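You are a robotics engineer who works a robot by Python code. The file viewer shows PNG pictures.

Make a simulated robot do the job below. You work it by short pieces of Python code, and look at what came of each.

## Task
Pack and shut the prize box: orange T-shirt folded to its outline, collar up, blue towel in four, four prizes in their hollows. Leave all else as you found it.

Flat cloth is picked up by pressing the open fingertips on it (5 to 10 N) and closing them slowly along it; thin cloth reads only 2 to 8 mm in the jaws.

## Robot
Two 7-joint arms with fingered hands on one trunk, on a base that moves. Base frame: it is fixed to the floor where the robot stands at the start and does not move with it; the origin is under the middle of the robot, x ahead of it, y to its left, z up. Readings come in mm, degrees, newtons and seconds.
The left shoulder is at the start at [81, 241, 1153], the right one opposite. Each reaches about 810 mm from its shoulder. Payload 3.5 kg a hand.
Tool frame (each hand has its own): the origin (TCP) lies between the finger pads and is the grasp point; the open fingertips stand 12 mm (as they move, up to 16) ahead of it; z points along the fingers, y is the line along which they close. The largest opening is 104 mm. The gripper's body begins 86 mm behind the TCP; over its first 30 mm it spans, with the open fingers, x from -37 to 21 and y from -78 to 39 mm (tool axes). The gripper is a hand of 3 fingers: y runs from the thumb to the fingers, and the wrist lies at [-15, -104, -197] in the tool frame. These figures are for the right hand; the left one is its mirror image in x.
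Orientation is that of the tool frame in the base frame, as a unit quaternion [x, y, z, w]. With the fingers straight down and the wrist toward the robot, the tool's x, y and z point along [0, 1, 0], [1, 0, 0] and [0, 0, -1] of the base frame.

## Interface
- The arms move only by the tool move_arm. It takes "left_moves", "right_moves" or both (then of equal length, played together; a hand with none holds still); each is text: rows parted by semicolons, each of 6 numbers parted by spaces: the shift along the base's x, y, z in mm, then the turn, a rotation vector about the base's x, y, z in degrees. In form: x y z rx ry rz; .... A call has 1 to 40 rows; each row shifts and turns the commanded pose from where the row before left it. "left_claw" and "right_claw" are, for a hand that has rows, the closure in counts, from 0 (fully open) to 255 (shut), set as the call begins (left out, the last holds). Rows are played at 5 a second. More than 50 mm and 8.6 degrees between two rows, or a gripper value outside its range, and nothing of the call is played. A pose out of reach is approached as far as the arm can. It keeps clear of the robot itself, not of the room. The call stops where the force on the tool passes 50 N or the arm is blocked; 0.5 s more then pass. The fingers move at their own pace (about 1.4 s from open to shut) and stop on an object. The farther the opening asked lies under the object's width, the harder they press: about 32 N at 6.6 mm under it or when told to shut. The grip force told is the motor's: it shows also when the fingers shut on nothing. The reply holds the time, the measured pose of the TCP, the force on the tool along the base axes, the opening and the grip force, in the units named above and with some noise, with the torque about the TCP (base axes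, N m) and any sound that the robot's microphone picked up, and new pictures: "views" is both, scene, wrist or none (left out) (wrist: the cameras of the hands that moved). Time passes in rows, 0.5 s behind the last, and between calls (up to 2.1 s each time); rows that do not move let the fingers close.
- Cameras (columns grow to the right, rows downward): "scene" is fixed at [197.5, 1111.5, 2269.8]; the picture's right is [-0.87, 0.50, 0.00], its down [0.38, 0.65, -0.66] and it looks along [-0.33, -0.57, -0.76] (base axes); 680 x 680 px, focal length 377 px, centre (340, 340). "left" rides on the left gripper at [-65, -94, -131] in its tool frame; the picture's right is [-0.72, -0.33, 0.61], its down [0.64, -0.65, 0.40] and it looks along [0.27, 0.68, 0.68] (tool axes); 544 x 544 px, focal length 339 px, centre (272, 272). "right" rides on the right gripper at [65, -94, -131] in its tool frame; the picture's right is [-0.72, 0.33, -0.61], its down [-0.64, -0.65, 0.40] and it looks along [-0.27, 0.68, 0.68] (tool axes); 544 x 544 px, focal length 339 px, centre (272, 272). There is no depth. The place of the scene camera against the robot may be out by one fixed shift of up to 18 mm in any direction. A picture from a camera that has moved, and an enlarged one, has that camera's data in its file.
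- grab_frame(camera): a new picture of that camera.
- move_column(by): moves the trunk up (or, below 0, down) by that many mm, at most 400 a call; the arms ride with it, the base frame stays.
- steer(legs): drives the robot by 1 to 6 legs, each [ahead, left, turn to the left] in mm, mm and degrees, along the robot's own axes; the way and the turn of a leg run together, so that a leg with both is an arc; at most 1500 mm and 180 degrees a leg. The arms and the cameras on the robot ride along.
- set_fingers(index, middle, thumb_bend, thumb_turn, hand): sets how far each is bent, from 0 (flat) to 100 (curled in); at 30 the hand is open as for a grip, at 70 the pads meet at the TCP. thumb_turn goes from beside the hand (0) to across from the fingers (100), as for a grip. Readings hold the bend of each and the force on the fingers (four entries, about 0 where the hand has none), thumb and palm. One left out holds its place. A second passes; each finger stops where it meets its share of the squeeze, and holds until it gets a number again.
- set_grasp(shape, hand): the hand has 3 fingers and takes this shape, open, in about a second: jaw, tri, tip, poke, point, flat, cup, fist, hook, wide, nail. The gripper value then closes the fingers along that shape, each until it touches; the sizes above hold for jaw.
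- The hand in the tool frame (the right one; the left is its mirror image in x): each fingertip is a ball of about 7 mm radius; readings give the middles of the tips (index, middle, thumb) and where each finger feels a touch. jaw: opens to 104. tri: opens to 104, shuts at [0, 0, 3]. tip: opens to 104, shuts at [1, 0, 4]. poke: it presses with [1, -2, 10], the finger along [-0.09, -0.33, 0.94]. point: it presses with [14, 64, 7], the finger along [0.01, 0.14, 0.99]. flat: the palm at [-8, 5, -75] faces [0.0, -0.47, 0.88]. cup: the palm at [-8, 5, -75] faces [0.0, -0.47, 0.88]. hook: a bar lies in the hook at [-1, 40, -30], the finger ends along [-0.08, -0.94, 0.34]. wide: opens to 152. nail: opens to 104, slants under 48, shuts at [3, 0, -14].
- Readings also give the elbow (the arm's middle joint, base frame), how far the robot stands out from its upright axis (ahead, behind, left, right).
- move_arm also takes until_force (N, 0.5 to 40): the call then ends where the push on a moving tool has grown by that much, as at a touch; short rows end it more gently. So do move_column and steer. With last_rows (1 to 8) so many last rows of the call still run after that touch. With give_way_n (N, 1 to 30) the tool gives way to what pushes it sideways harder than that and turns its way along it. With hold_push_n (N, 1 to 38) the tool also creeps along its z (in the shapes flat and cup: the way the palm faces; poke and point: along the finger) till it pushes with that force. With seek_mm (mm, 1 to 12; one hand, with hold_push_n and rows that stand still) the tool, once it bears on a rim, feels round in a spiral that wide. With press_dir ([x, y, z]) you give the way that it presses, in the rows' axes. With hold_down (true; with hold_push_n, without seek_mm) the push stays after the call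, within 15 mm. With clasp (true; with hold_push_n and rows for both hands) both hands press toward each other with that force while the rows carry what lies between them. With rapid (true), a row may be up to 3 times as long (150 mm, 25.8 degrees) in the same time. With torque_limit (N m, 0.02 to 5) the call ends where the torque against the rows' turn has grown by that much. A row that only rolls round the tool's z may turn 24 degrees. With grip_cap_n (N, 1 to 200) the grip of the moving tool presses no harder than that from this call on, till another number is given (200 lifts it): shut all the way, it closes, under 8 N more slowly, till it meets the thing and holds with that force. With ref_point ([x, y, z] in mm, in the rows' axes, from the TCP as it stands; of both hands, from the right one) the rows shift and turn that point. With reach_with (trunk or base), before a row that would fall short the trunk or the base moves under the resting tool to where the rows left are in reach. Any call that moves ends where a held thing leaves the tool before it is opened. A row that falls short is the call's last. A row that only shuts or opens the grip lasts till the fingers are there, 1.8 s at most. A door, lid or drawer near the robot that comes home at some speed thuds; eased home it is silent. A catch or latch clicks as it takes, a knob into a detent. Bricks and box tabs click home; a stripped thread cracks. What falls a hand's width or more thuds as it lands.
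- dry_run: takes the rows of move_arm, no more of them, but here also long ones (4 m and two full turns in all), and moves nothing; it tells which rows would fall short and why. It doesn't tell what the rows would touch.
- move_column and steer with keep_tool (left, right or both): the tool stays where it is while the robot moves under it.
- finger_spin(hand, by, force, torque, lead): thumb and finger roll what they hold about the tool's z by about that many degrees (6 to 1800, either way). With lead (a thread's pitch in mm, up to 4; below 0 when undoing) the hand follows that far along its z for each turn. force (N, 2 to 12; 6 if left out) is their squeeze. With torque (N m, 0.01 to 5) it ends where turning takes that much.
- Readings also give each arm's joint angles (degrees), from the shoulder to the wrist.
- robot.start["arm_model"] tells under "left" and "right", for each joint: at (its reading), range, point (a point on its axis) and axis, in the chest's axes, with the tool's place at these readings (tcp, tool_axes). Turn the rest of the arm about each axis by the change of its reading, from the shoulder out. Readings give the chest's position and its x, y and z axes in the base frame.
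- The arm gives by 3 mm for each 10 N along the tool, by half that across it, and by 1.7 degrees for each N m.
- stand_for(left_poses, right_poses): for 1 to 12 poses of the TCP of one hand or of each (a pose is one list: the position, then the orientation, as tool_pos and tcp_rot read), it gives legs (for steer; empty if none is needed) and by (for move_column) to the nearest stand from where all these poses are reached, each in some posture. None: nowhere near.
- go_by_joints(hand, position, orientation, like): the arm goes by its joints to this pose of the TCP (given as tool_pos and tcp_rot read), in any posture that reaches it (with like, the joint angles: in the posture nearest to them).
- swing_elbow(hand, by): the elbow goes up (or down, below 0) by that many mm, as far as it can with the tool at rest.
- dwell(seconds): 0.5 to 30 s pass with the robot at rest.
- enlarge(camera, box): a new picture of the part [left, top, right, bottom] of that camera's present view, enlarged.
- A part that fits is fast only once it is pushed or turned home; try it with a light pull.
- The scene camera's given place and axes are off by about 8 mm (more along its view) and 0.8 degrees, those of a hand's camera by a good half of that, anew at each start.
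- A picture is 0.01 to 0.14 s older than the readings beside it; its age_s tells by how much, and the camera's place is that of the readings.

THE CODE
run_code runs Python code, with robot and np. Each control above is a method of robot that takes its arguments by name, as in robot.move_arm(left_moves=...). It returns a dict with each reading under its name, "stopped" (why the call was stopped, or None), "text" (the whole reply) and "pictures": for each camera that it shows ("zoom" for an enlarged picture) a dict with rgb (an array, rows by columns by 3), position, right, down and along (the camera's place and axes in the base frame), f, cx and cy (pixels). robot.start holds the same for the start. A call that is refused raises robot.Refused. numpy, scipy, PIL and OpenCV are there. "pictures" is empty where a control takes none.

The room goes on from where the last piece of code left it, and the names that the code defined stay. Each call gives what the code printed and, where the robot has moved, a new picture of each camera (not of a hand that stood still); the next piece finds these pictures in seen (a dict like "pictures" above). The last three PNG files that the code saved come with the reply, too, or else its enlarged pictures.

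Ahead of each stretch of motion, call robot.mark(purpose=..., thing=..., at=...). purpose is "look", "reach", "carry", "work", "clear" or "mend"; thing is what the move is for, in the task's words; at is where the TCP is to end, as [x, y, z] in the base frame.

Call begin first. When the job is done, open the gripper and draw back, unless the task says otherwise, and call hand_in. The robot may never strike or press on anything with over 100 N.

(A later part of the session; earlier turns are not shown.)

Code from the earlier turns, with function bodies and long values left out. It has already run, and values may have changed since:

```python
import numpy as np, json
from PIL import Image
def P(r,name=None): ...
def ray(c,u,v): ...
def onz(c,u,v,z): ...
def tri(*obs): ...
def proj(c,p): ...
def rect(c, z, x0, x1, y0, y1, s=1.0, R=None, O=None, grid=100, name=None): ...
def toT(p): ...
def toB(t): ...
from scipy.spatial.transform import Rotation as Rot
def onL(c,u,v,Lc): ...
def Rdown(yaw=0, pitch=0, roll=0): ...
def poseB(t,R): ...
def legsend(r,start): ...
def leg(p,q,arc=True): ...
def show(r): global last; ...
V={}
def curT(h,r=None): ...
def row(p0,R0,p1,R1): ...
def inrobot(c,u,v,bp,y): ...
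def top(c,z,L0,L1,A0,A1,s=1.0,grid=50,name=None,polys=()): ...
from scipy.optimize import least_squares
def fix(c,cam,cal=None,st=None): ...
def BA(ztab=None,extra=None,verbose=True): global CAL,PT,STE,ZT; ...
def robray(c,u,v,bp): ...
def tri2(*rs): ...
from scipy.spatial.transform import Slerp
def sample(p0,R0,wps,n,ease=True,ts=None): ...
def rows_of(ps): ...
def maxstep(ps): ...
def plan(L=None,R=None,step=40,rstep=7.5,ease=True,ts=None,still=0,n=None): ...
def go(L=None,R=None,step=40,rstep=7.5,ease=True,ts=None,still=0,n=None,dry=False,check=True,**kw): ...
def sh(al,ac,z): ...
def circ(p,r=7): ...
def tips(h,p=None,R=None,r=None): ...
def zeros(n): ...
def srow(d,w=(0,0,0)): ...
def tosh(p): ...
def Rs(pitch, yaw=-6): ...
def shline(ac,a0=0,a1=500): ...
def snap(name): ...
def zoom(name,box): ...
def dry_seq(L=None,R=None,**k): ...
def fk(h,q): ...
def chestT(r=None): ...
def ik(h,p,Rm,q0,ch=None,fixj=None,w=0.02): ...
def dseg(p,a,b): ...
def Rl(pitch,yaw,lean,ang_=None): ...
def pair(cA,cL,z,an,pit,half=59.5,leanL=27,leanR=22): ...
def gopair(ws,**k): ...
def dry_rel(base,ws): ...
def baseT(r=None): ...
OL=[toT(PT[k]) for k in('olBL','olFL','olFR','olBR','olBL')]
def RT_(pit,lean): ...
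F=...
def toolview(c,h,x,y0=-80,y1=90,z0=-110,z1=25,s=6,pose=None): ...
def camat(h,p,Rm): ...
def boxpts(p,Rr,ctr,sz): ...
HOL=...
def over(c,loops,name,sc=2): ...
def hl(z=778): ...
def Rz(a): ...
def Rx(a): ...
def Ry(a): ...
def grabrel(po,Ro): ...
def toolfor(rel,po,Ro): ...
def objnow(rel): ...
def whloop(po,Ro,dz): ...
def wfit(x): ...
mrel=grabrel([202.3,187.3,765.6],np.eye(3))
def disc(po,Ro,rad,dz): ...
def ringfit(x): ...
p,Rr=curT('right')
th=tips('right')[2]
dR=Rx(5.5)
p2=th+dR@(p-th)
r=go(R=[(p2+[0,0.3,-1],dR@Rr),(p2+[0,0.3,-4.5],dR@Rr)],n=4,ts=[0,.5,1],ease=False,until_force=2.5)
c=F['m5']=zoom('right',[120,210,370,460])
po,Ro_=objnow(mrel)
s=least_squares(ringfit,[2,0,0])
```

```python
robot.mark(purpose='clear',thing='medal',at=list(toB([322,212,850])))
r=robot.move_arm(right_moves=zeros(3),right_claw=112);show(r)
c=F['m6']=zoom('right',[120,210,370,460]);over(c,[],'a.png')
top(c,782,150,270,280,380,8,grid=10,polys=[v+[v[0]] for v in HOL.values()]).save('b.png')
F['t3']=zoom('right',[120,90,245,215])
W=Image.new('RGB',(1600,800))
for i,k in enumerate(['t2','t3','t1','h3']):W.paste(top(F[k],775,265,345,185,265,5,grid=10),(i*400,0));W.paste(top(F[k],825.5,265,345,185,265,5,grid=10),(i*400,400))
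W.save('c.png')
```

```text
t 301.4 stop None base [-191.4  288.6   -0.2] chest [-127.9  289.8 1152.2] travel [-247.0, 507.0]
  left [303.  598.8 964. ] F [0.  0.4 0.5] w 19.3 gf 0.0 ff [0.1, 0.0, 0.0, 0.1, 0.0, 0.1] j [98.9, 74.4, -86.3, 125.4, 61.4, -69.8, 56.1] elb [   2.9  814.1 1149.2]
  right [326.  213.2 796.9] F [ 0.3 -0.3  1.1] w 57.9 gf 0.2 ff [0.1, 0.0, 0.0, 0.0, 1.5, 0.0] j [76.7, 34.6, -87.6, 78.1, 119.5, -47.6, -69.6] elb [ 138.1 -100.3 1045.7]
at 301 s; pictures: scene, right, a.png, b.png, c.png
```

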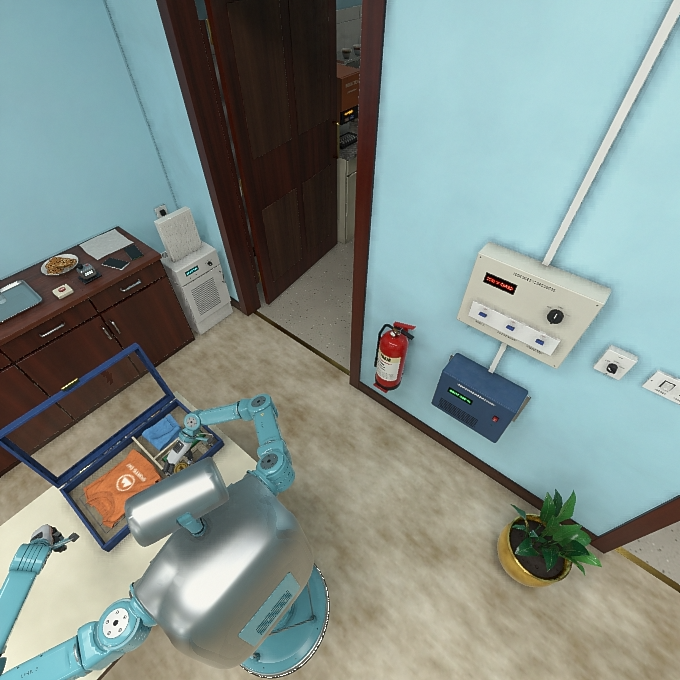

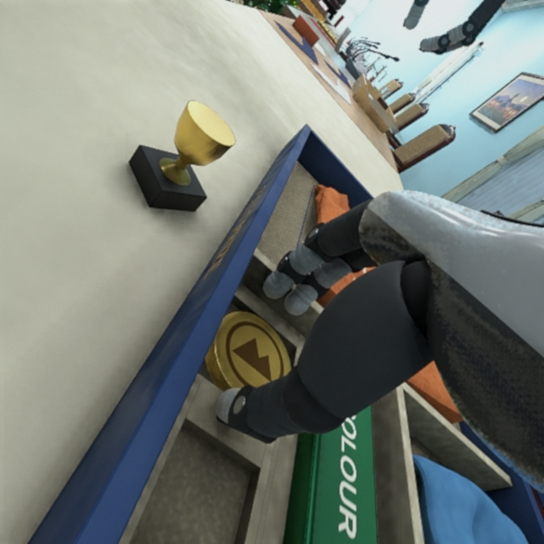

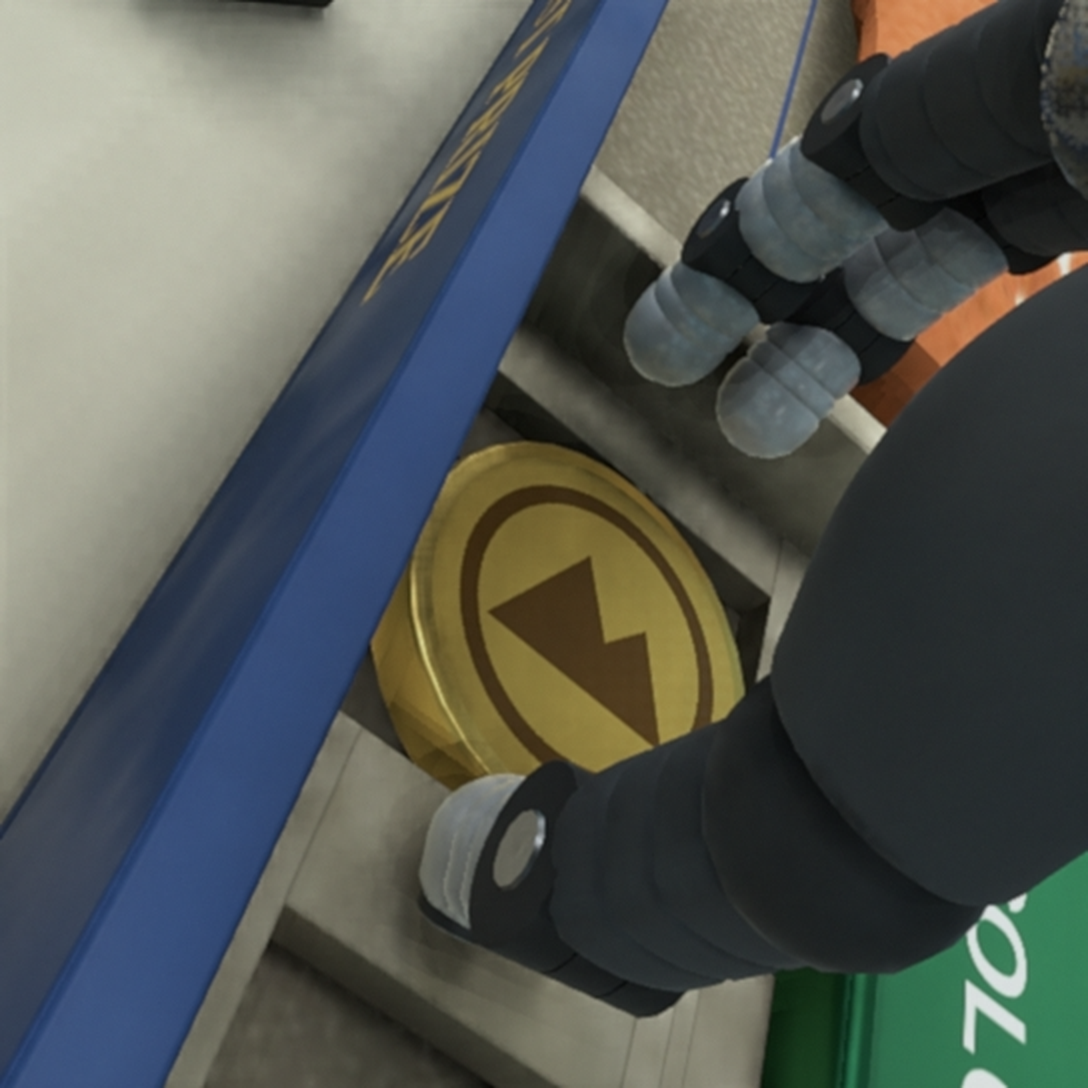

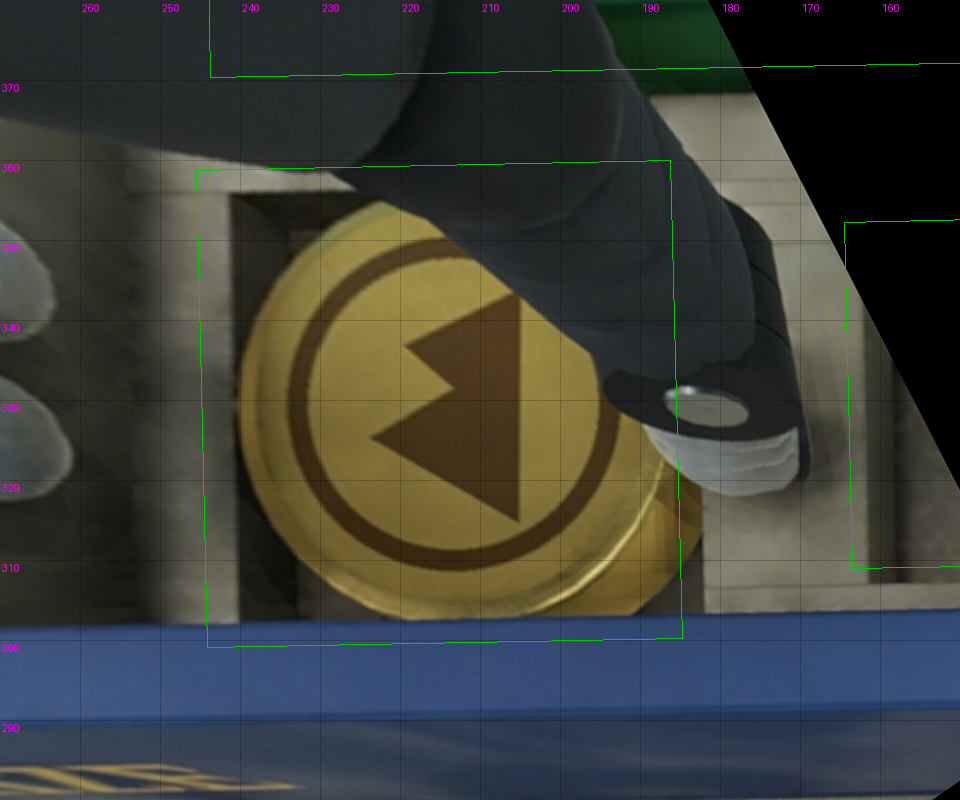

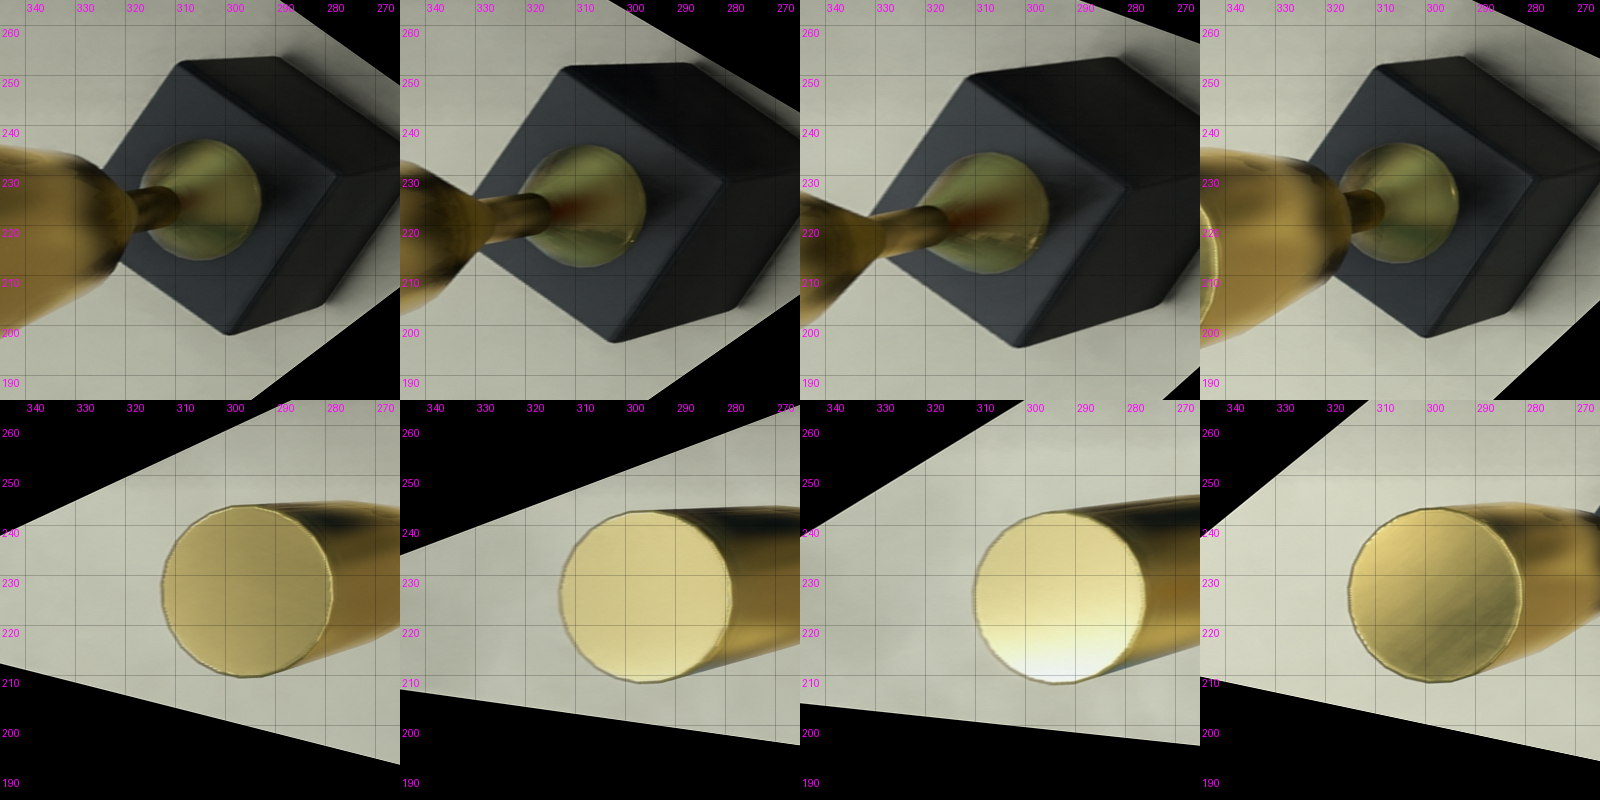

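```python
F['l0']=zoom('scene',[0,330,230,560]);Image.fromarray(F['l0']['rgb']).resize((1100,1100),Image.LANCZOS).save('a.png')
F['l1']=zoom('scene',[30,345,110,425]);Image.fromarray(F['l1']['rgb']).save('b.png')
print(list(V.keys()))
for y0,y1 in[(91,37.2),(55,91.2),(20,56.2)]:
    dry_seq(R=[(np.array([320,212,860.]),None),(np.array([225,302.5,865.]),Rs(0,y0)),(np.array([225,302.5,818.]),None),(np.array([225,302.5,890.]),None),(np.array([331,142,890.]),Rs(0,y1)),(np.array([331,142,829.]),None)])
```

```text
['p1', 'p1z', 'p1s', 'p3', 'p3a', 'p3b', 'p3c', 'p4', 'p4a', 'p4b', 'p4c', 'p5', 'p6', 'p7', 'p8', 'p9', 'p10', 'p11', 'p12', 'p13', 'p14', 'p15', 'p16', 'p17', 'p18', 'p19', 'p20', 'p21', 'p22', 'p23', 'p24', 'p25', 'p26', 'p27', 'p28', 'p28raw', 'p28a', 'p28b', 'p28c', 'p28d', 'p28e', 'p29', 's30', 'tw1']
every row is in reach
every row is in reach
every row is in reach
at 301 s; pictures: scene, a.png, b.png
```

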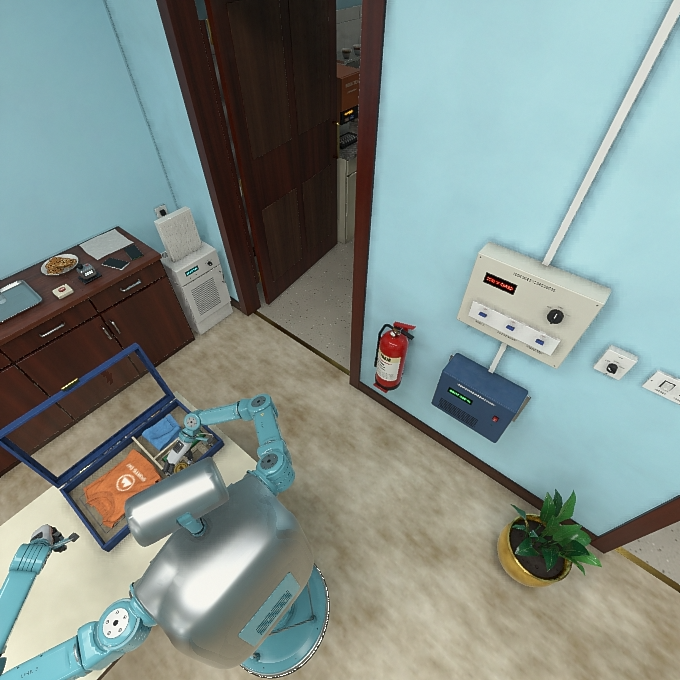

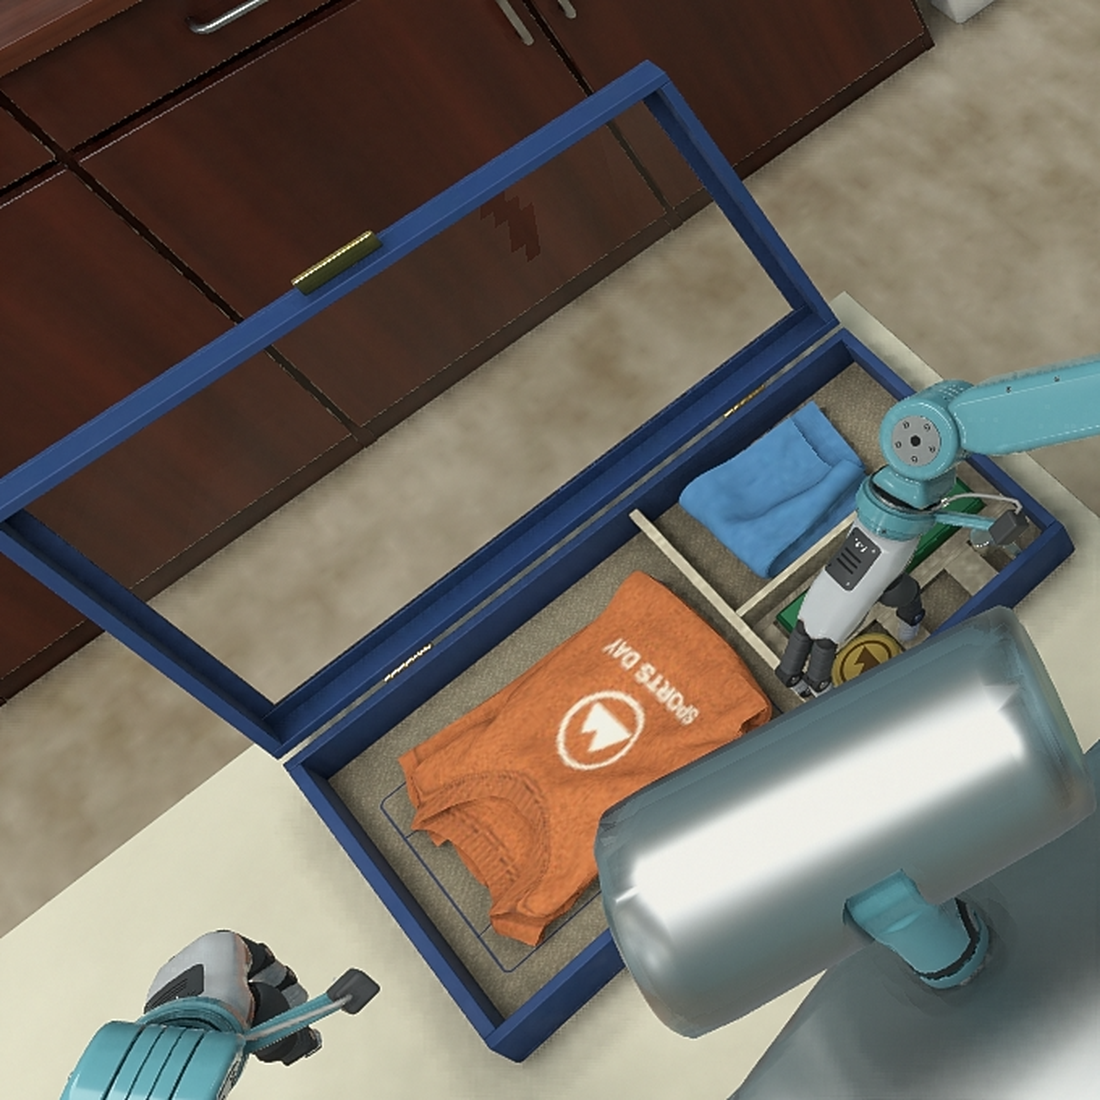

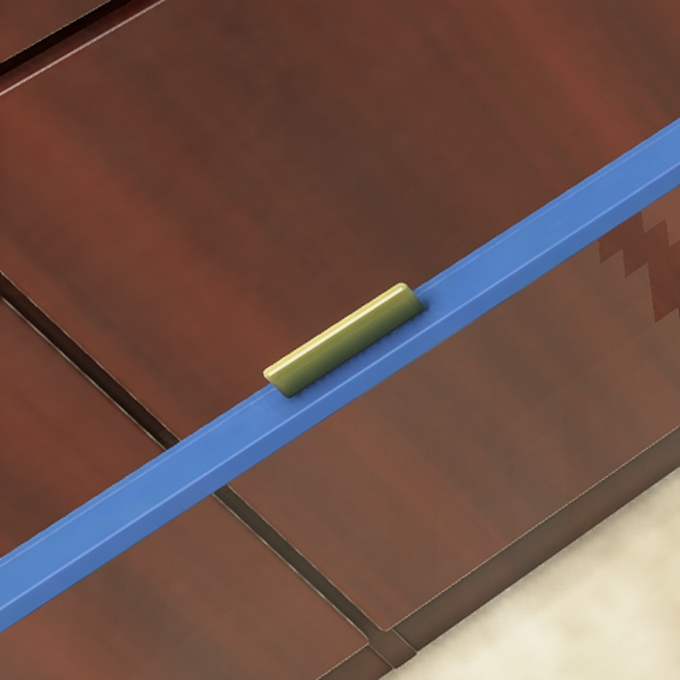

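```python
p,Rr=curT('right')
robot.mark(purpose='reach',thing='trophy',at=list(toB([223,303,818])))
r=go(R=[(p+[-1,-2,30],Rs(10,91)),(np.array([295,235,858.]),Rs(6,91)),(np.array([230,297,862.]),Rs(0,91)),(np.array([223,303,845.]),Rs(0,91))],step=30)
F['t4']=zoom('right',[120,240,340,460])
W=Image.new('RGB',(1600,800))
W.paste(top(F['t4'],777,255,355,175,275,8,grid=10),(0,0));W.paste(top(F['t4'],821.8,255,355,175,275,8,grid=10),(800,0));W.save('a.png')
print(toT(F['t4']['position']),tips('right'))
```

```text
t 303.6 stop None base [-191.4  288.6   -0.2] chest [-127.6  289.6 1152. ] travel [-247.0, 507.0]
  left [303.1 598.7 964.3] F [0.1 0.1 0.6] w 19.3 gf 0.1 ff [0.1, 0.0, 0.0, 0.0, 0.0, 0.1] j [99.0, 74.4, -86.2, 125.5, 61.5, -69.8, 56.1] elb [   2.9  814.1 1149.2]
  right [223.2 303.4 846. ] F [-0.2  0.4 -0.4] w 58.2 gf 0.1 ff [0.0, 0.1, 0.1, 0.1, 0.0, 0.0] j [94.3, 26.7, -103.7, 105.9, 90.5, -39.7, -15.7] elb [ 168.7  -62.3 1112.6]
[155.7 204.4 981. ] [array([215.6, 340.1, 842.1]), array([233.8, 340.1, 842.4]), array([223.8, 266.1, 842.6])]
at 304 s; pictures: scene, right, a.png
```

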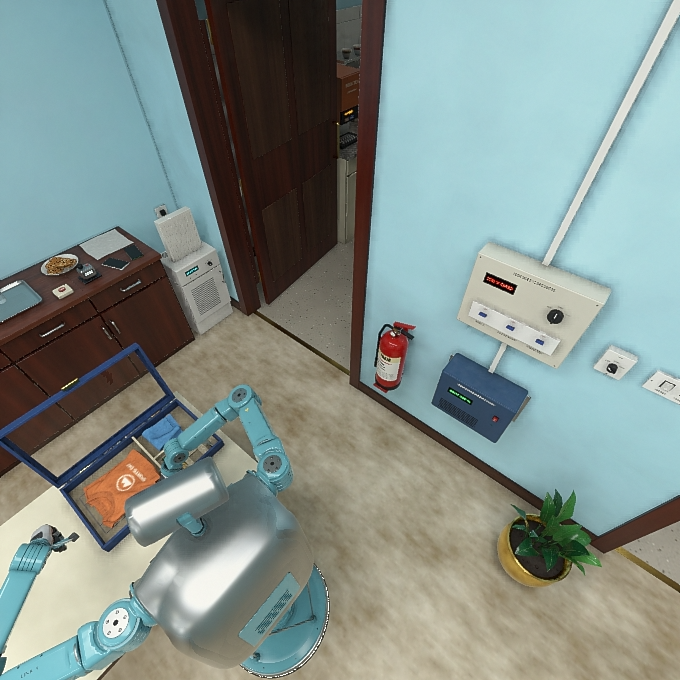

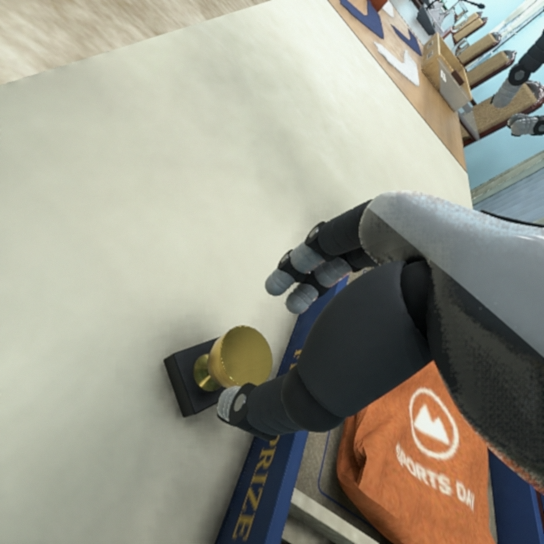

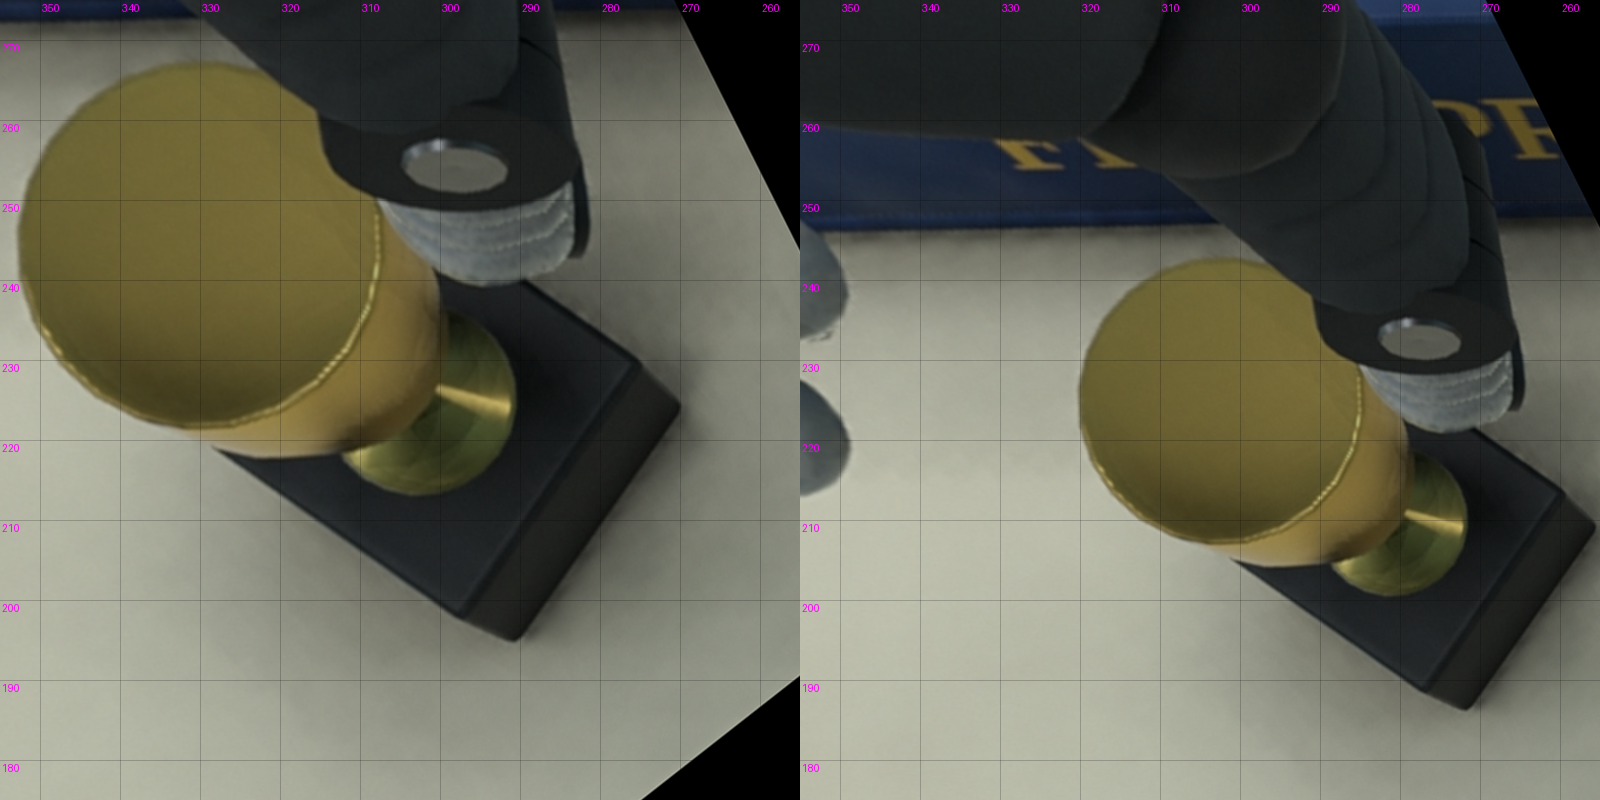

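```python
p,Rr=curT('right')
r=go(R=[(p+[-0.3,0,-28.5],None)],step=12,right_claw=140)
r=robot.move_arm(right_moves=zeros(4),right_claw=255,grip_cap_n=10);show(r)
print(tips('right'));print([l for l in r['text'].split('\n') if 'touch' in l])
F['t5']=zoom('right',[120,240,340,460])
W=Image.new('RGB',(1600,800))
W.paste(top(F['t5'],777,255,355,175,275,8,grid=10),(0,0));W.paste(top(F['t5'],821.8,255,355,175,275,8,grid=10),(800,0));W.save('a.png')
print(toT(F['t5']['position']))
```

```text
t 304.7 stop None base [-191.4  288.6   -0.2] chest [-127.7  289.7 1152. ] travel [-247.0, 507.0]
  left [303.  598.8 964.1] F [-0.3  0.2  0.1] w 19.3 gf 0.0 ff [0.0, 0.1, 0.0, 0.0, 0.1, 0.0] j [98.9, 74.4, -86.2, 125.5, 61.4, -69.8, 56.1] elb [   2.9  814.1 1149.2]
  right [222.5 302.3 816.3] F [0.5 0.3 0.3] w 47.4 gf 0.0 ff [0.0, 0.1, 0.0, 0.1, 0.1, 0.0] j [90.7, 26.0, -104.9, 103.6, 88.0, -37.6, -17.1] elb [ 167.4  -59.4 1097.4]
t 306.7 stop None base [-191.4  288.6   -0.2] chest [-127.6  289.7 1152. ] travel [-247.0, 507.0]
  left [303.1 598.8 964.1] F [-0.7 -0.2  0.4] w 19.3 gf 0.0 ff [0.0, 0.0, 0.0, 0.0, 0.1, 0.0] j [99.0, 74.4, -86.2, 125.5, 61.4, -69.8, 56.1] elb [   2.9  814.1 1149.2]
  right [222.6 302.2 816.2] F [ 0.1 -0.3 -0.4] w 24.9 gf 7.5 ff [3.2, 2.7, 0.0, 0.0, 5.8, 0.1] j [90.7, 26.0, -104.9, 103.7, 88.0, -37.6, -17.0] elb [ 167.4  -59.4 1097.4]
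[array([216.7, 317.8, 813.9]), array([233.2, 319.5, 812.2]), array([223. , 279.3, 812.7])]
['right_touch: [[3.2, 10.6, 2.3], [-10.5, 12.6, 2.7], [-1.2, -18.5, 2.2]]']
[154.  204.9 951.6]
at 307 s; pictures: scene, right, a.png
```

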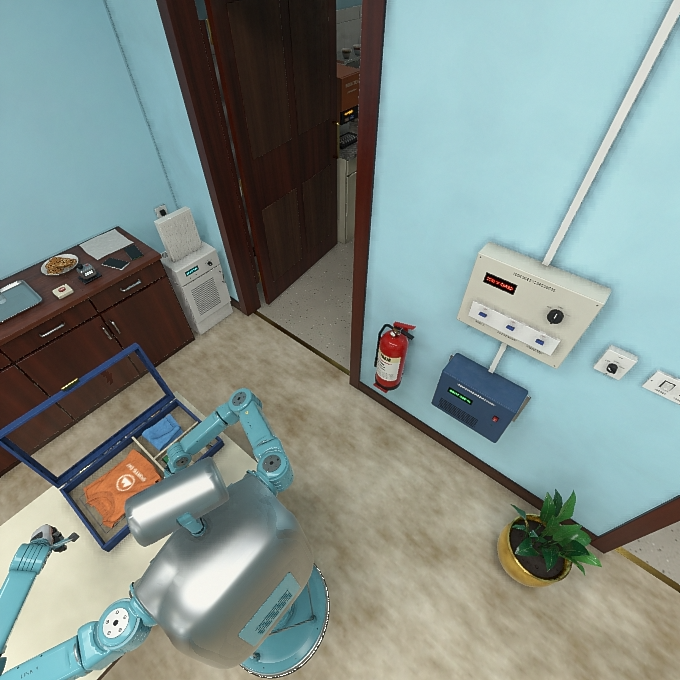

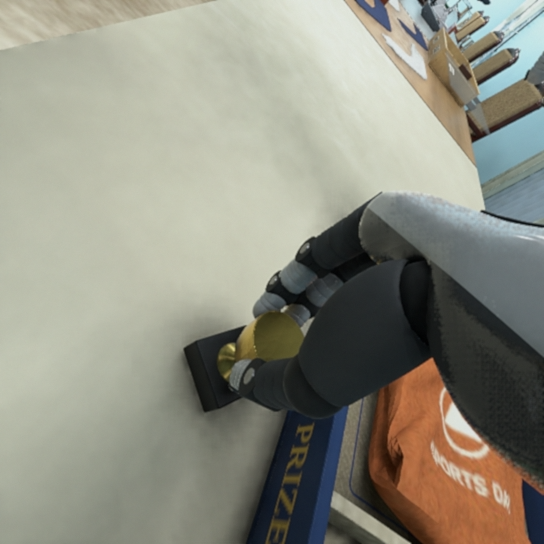

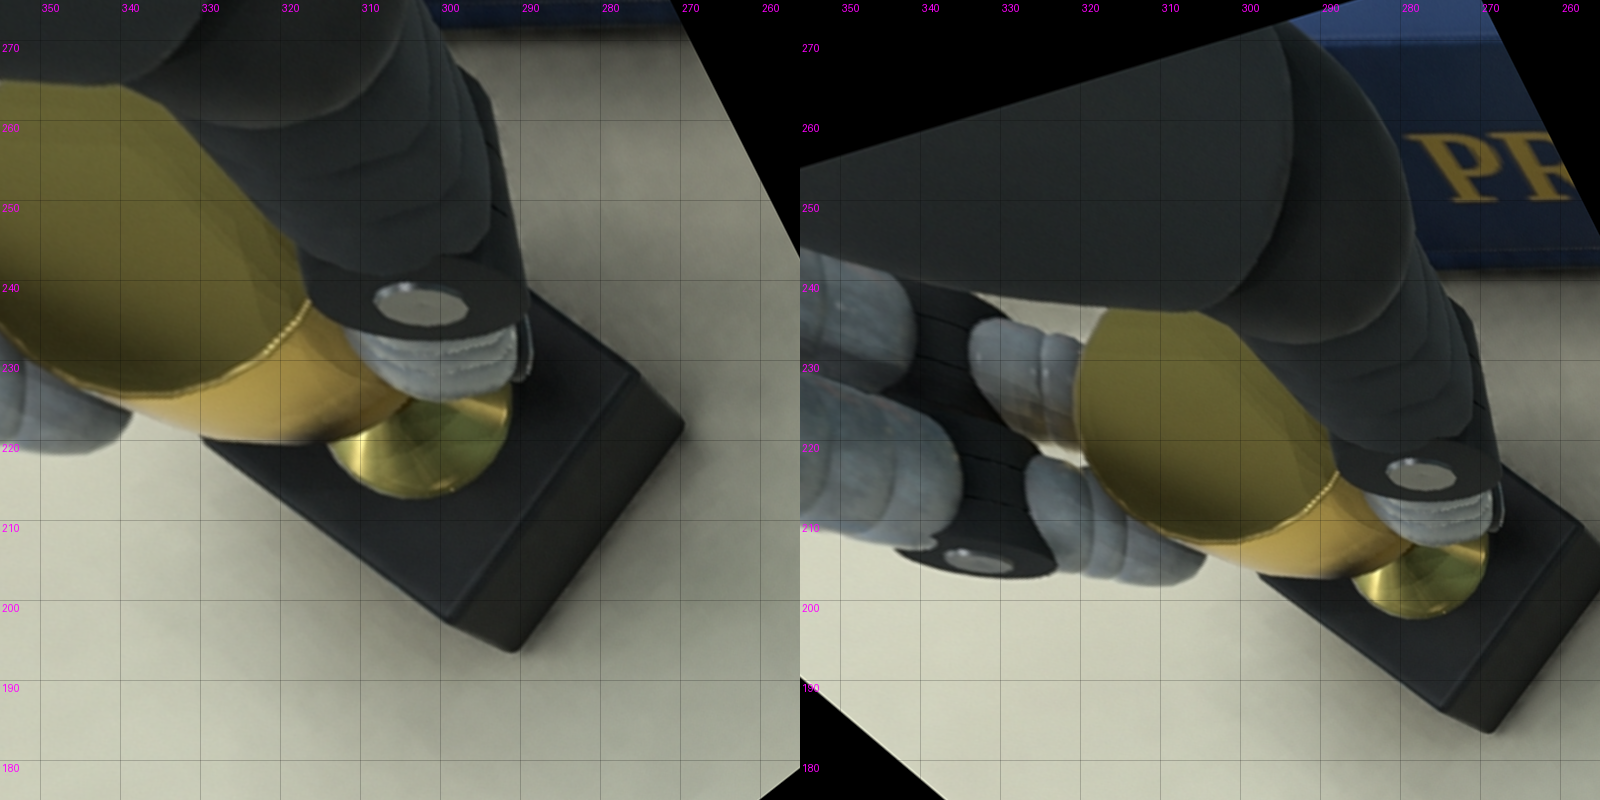

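```python
trel=grabrel([224.4,302.7,768.8],Rz(-37))
Ro=Rz(1.2-90)
pt,Rt=toolfor(trel,[331,142,780.3],Ro);print(pt)
p,Rr=curT('right');Rm=Slerp([0,1],Rot.from_matrix([Rr,Rt]))
robot.mark(purpose='carry',thing='trophy',at=list(toB(pt)))
r=go(R=[(p+[0,0,25],None),(p+[8,-25,66],Rm(.2).as_matrix()),(np.array([300,185,890.]),Rm(.8).as_matrix()),(pt+[-1,3,50],Rt),(pt+[0,0,16],Rt)],step=26,grip_cap_n=13)
print([l for l in r['text'].split('\n') if 'touch' in l])
c=F['t6']=zoom('right',[110,260,330,480])
po,Ro_=objnow(trel);print(po,Rot.from_matrix(Ro_).as_euler('xyz',degrees=True))
def sq(po,Ro,dz,h=19.7): return [po+Ro@np.array([a*h,b*h,dz]) for a,b in((-1,-1),(-1,1),(1,1),(1,-1))]
over(c,hl()+[(sq(po,Ro_,8.2),(255,255,0)),(sq(po,Ro_,-8.2),(0,255,255))],'a.png')
```

```text
[329.5 143.1 827.7]
t 310.2 stop None base [-191.4  288.6   -0.2] chest [-126.9  291.2 1151.9] travel [-247.0, 507.0]
  left [303.  598.8 964.2] F [0.6 0.3 0.6] w 19.3 gf 0.1 ff [0.1, 0.0, 0.1, 0.0, 0.0, 0.0] j [99.1, 74.4, -86.2, 125.5, 61.6, -69.9, 56.1] elb [   1.9  811.2 1147.3]
  right [329.4 143.7 844.3] F [-1.1  0.5 -1.2] w 24.4 gf 12.9 ff [5.7, 6.4, 0.0, 0.0, 11.2, 0.1] j [94.3, 48.4, -103.8, 109.0, 59.4, -40.9, 34.6] elb [ 109.7 -159.6 1118.8]
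['right_touch: [[3.0, 10.7, 2.8], [-10.6, 13.2, 3.0], [-1.4, -16.4, 3.0]]']
[331.1 142.7 796.9] [  0.3   0.1 -88.6]
at 310 s; pictures: scene, right, a.png
```

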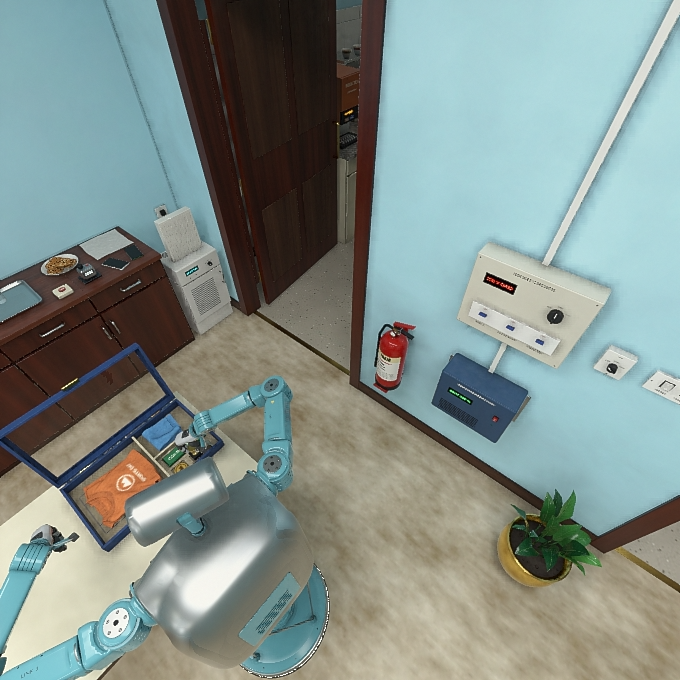

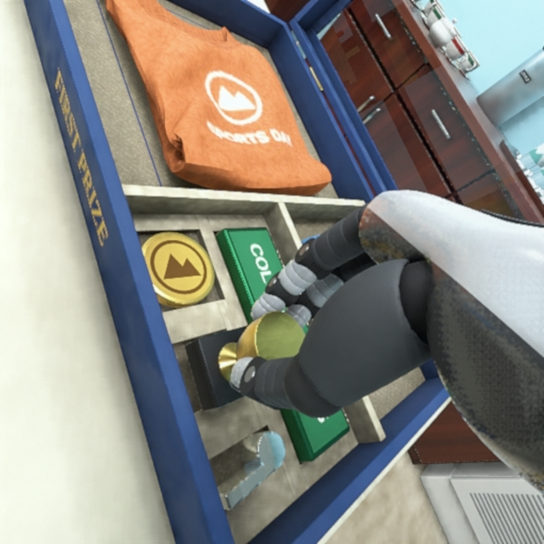

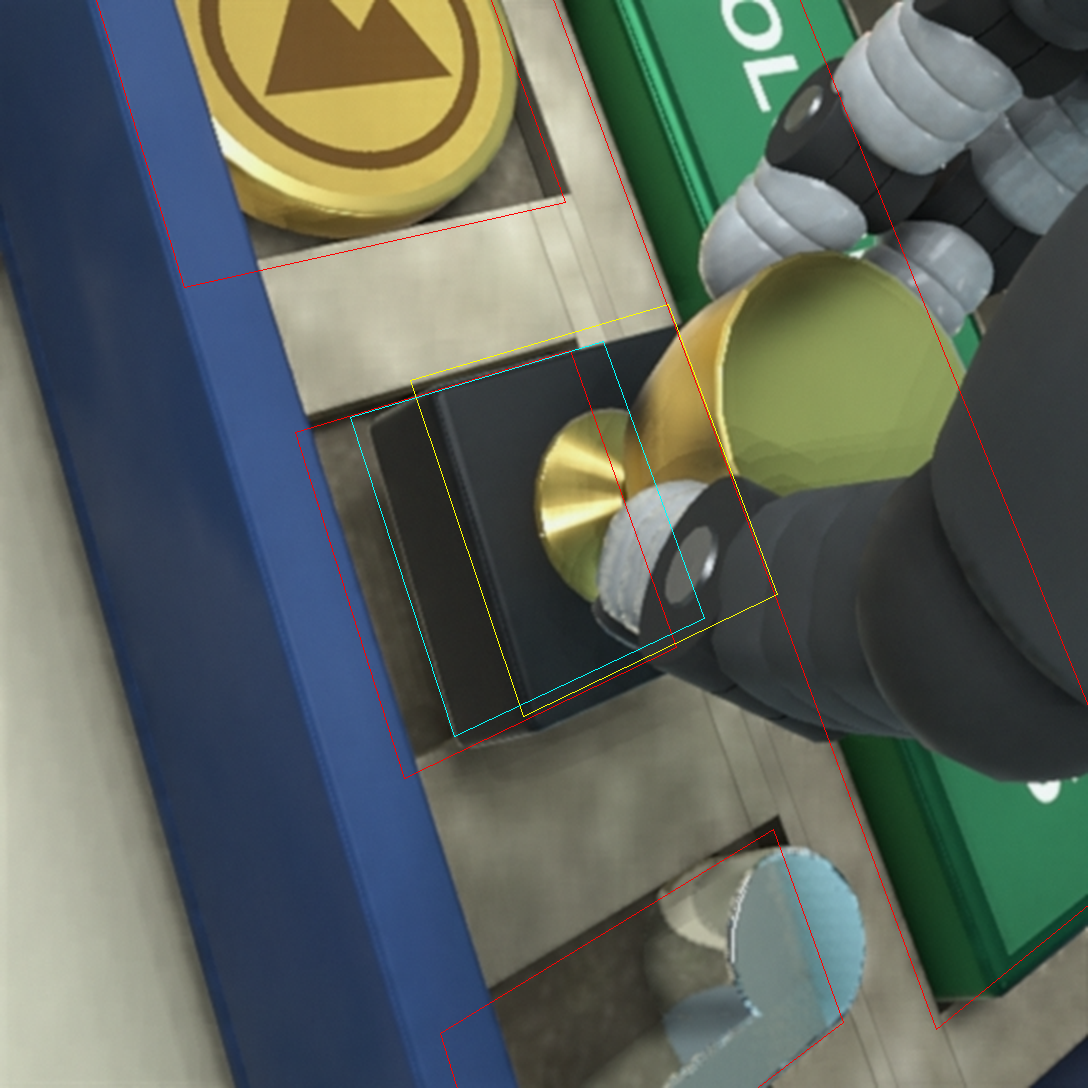

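```python
Rb=Ro_@Rz(90)
def ld(c,P0,P1,q):
    a,b=proj(c,toB(P0))*2,proj(c,toB(P1))*2;d=(b-a)/np.linalg.norm(b-a);return d[0]*(q[1]-a[1])-d[1]*(q[0]-a[0])
def tfit(x):
    P_=po+x[:3];R_=Rot.from_rotvec(np.radians(x[3:6])).as_matrix()@Rb;h=19.5;m=lambda a,b,d:P_+R_@np.array([a*h,b*h,d*8.0]);res=[]
    for k,q in[((-1,1,1),(433,392)),((-1,-1,1),(537,729)),((-1,1,-1),(369,424)),((-1,-1,-1),(464,747))]:res+=list(proj(c,toB(m(*k)))*2-q)
    res+=[ld(c,m(-1,1,1),m(1,1,1),(680,323)),ld(c,m(-1,-1,1),m(1,-1,1),(664,675))]
    return np.r_[res,x[2]*3,x[3]*1.5,x[4]*1.5]
s=least_squares(tfit,np.zeros(6));print(s.x,np.round(s.fun,1))
P_=po+s.x[:3];R_=Rot.from_rotvec(np.radians(s.x[3:6])).as_matrix()@Rb
print(P_,Rot.from_matrix(R_).as_euler('xyz',degrees=True),np.round(sq(P_,R_,-8),1))
print(np.round([toT(onz(c,u/2,v/2,778.3)) for u,v in[(578,338),(310,414),(415,760),(568,192),(778,815)]],1))
```

```text
[ 0.8 -2.2  0.7  1.3  1.1 -1.2] [ 0.1 -0.1 -0.9  0.9  1.   1.8  0.6 -0.2 -1.6  3.9  2.2  1.9  1.7]
[331.9 140.4 797.7] [1.4 0.8 0.2] [[312.1 120.9 789.5]
 [312.  160.3 790.4]
 [351.4 160.4 789.8]
 [351.5 121.  788.9]]
[[354.  165.9 778.3]
 [311.3 165.2 778.3]
 [311.6 121.2 778.3]
 [360.9 187.7 778.3]
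 [360.   95.  778.3]]
at 310 s; pictures: none, as the robot has not moved
```

```python
p,Rr=curT('right')
r=go(R=[(p+[0.8,2.9,-6],Rz(0.9)@Rr),(p+[0.8,2.9,-21],None)],n=6,ease=False,until_force=3)
print(curT('right')[0]-p);print([l for l in r['text'].split('\n') if 'touch' in l])
c=F['t7']=zoom('right',[110,260,330,480]);over(c,[],'a.png')
```

```text
t 312.2 stop stopped in row 6 (right hand): the force on the tool changed by as much as was asked; the commanded pose now lies on the row's line, as far along as the tool got base [-191.4  288.6   -0.2] chest [-126.8  291.3 1151.9] travel [-246.0, 508.0]
  left [303.  598.8 964. ] F [ 0.2 -0.5  0.7] w 19.3 gf 0.1 ff [0.0, 0.1, 0.1, 0.0, 0.1, 0.0] j [99.1, 74.4, -86.2, 125.5, 61.6, -69.9, 56.1] elb [   1.9  811.2 1147.3]
  right [330.2 146.8 824.7] F [ 0.1 -0.5  1.2] w 24.4 gf 13.1 ff [5.9, 6.2, 0.0, 0.0, 11.3, 0.0] j [91.8, 47.3, -104.0, 107.3, 57.1, -39.4, 34.9] elb [ 111.2 -155.7 1111.1]
[  0.9   3.2 -19.6]
['right_touch: [[2.7, 10.2, 2.4], [-10.1, 13.1, 1.0], [-0.8, -17.9, 2.4]]']
at 312 s; pictures: scene, right, a.png
```

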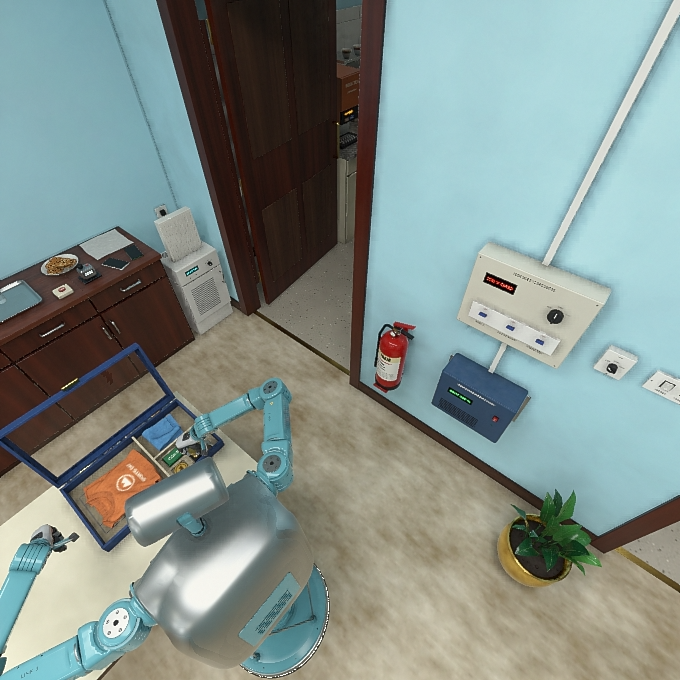

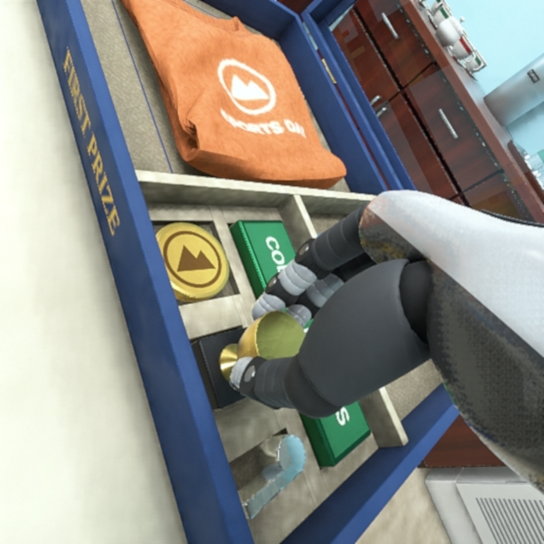

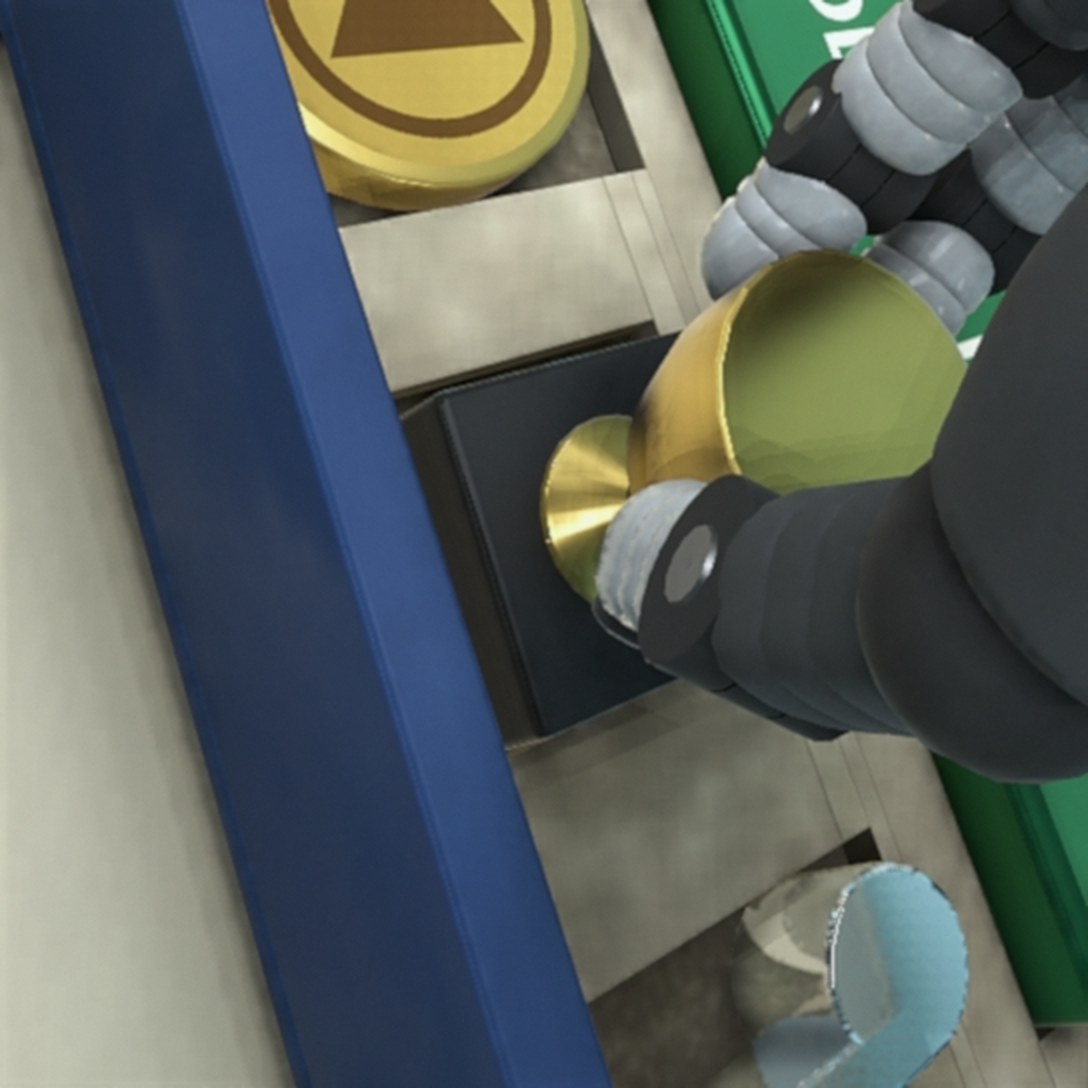

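```python
p,Rr=curT('right')
robot.mark(purpose='clear',thing='trophy',at=list(toB(p+[0,0,70])))
r=robot.move_arm(right_moves=zeros(3),right_claw=125);show(r)
r=go(R=[(p+[0,0,35],None),(p+[0,10,80],None)],step=30)
F['k0']=snap('right');F['k1']=zoom('right',[100,230,380,510]);F['k2']=zoom('right',[60,0,380,320])
F['k3']=zoom('scene',[50,390,230,570])
over(F['k1'],[],'a.png')
top(F['k3'],780,20,590,260,630,2.4,grid=20,polys=[list(OL)+[OL[0]]]).save('b.png')
W=Image.new('RGB',(1600,800))
W.paste(top(F['k2'],780,250,570,290,610,2.5,grid=20,polys=[list(OL)+[OL[0]]]),(0,0));W.paste(top(F['tw1'],780,250,570,290,610,2.5,grid=20,polys=[list(OL)+[OL[0]]]) if 'tw1' in F else top(V['tw1'],780,250,570,290,610,2.5,grid=20,polys=[list(OL)+[OL[0]]]),(800,0));W.save('c.png')
print(np.round(OL,0))
```

```text
t 313.9 stop None base [-191.4  288.6   -0.2] chest [-126.9  291.2 1151.9] travel [-246.0, 508.0]
  left [303.1 598.8 964.1] F [ 0.1 -0.4  0.4] w 19.3 gf 0.2 ff [0.0, 0.0, 0.1, 0.1, 0.1, 0.0] j [99.1, 74.4, -86.2, 125.5, 61.6, -69.9, 56.1] elb [   1.9  811.2 1147.3]
  right [330.3 146.7 824.7] F [0.6 0.7 0.4] w 51.9 gf 0.1 ff [0.0, 0.0, 0.1, 0.1, 0.1, 0.0] j [91.7, 47.3, -104.0, 107.3, 57.1, -39.4, 34.9] elb [ 111.2 -155.7 1111.1]
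t 315.2 stop None base [-191.4  288.6   -0.2] chest [-126.8  291.1 1151.9] travel [-246.0, 508.0]
  left [303.1 598.8 964. ] F [ 1.1 -0.6 -0.4] w 19.3 gf 0.1 ff [0.0, 0.0, 0.0, 0.0, 0.0, 0.0] j [99.1, 74.4, -86.2, 125.5, 61.6, -69.9, 56.1] elb [   1.9  811.2 1147.3]
  right [330.7 158.4 905. ] F [ 0.  -1.1  0. ] w 51.9 gf 0.1 ff [0.0, 0.0, 0.0, 0.2, 0.1, 0.1] j [100.2, 48.0, -99.2, 111.8, 67.7, -48.1, 32.5] elb [ 111.4 -157.4 1145.5]
[[539. 534. 770.]
 [338. 531. 771.]
 [344. 285. 770.]
 [543. 288. 770.]
 [539. 534. 770.]]
at 315 s; pictures: scene, right, a.png, b.png, c.png
```

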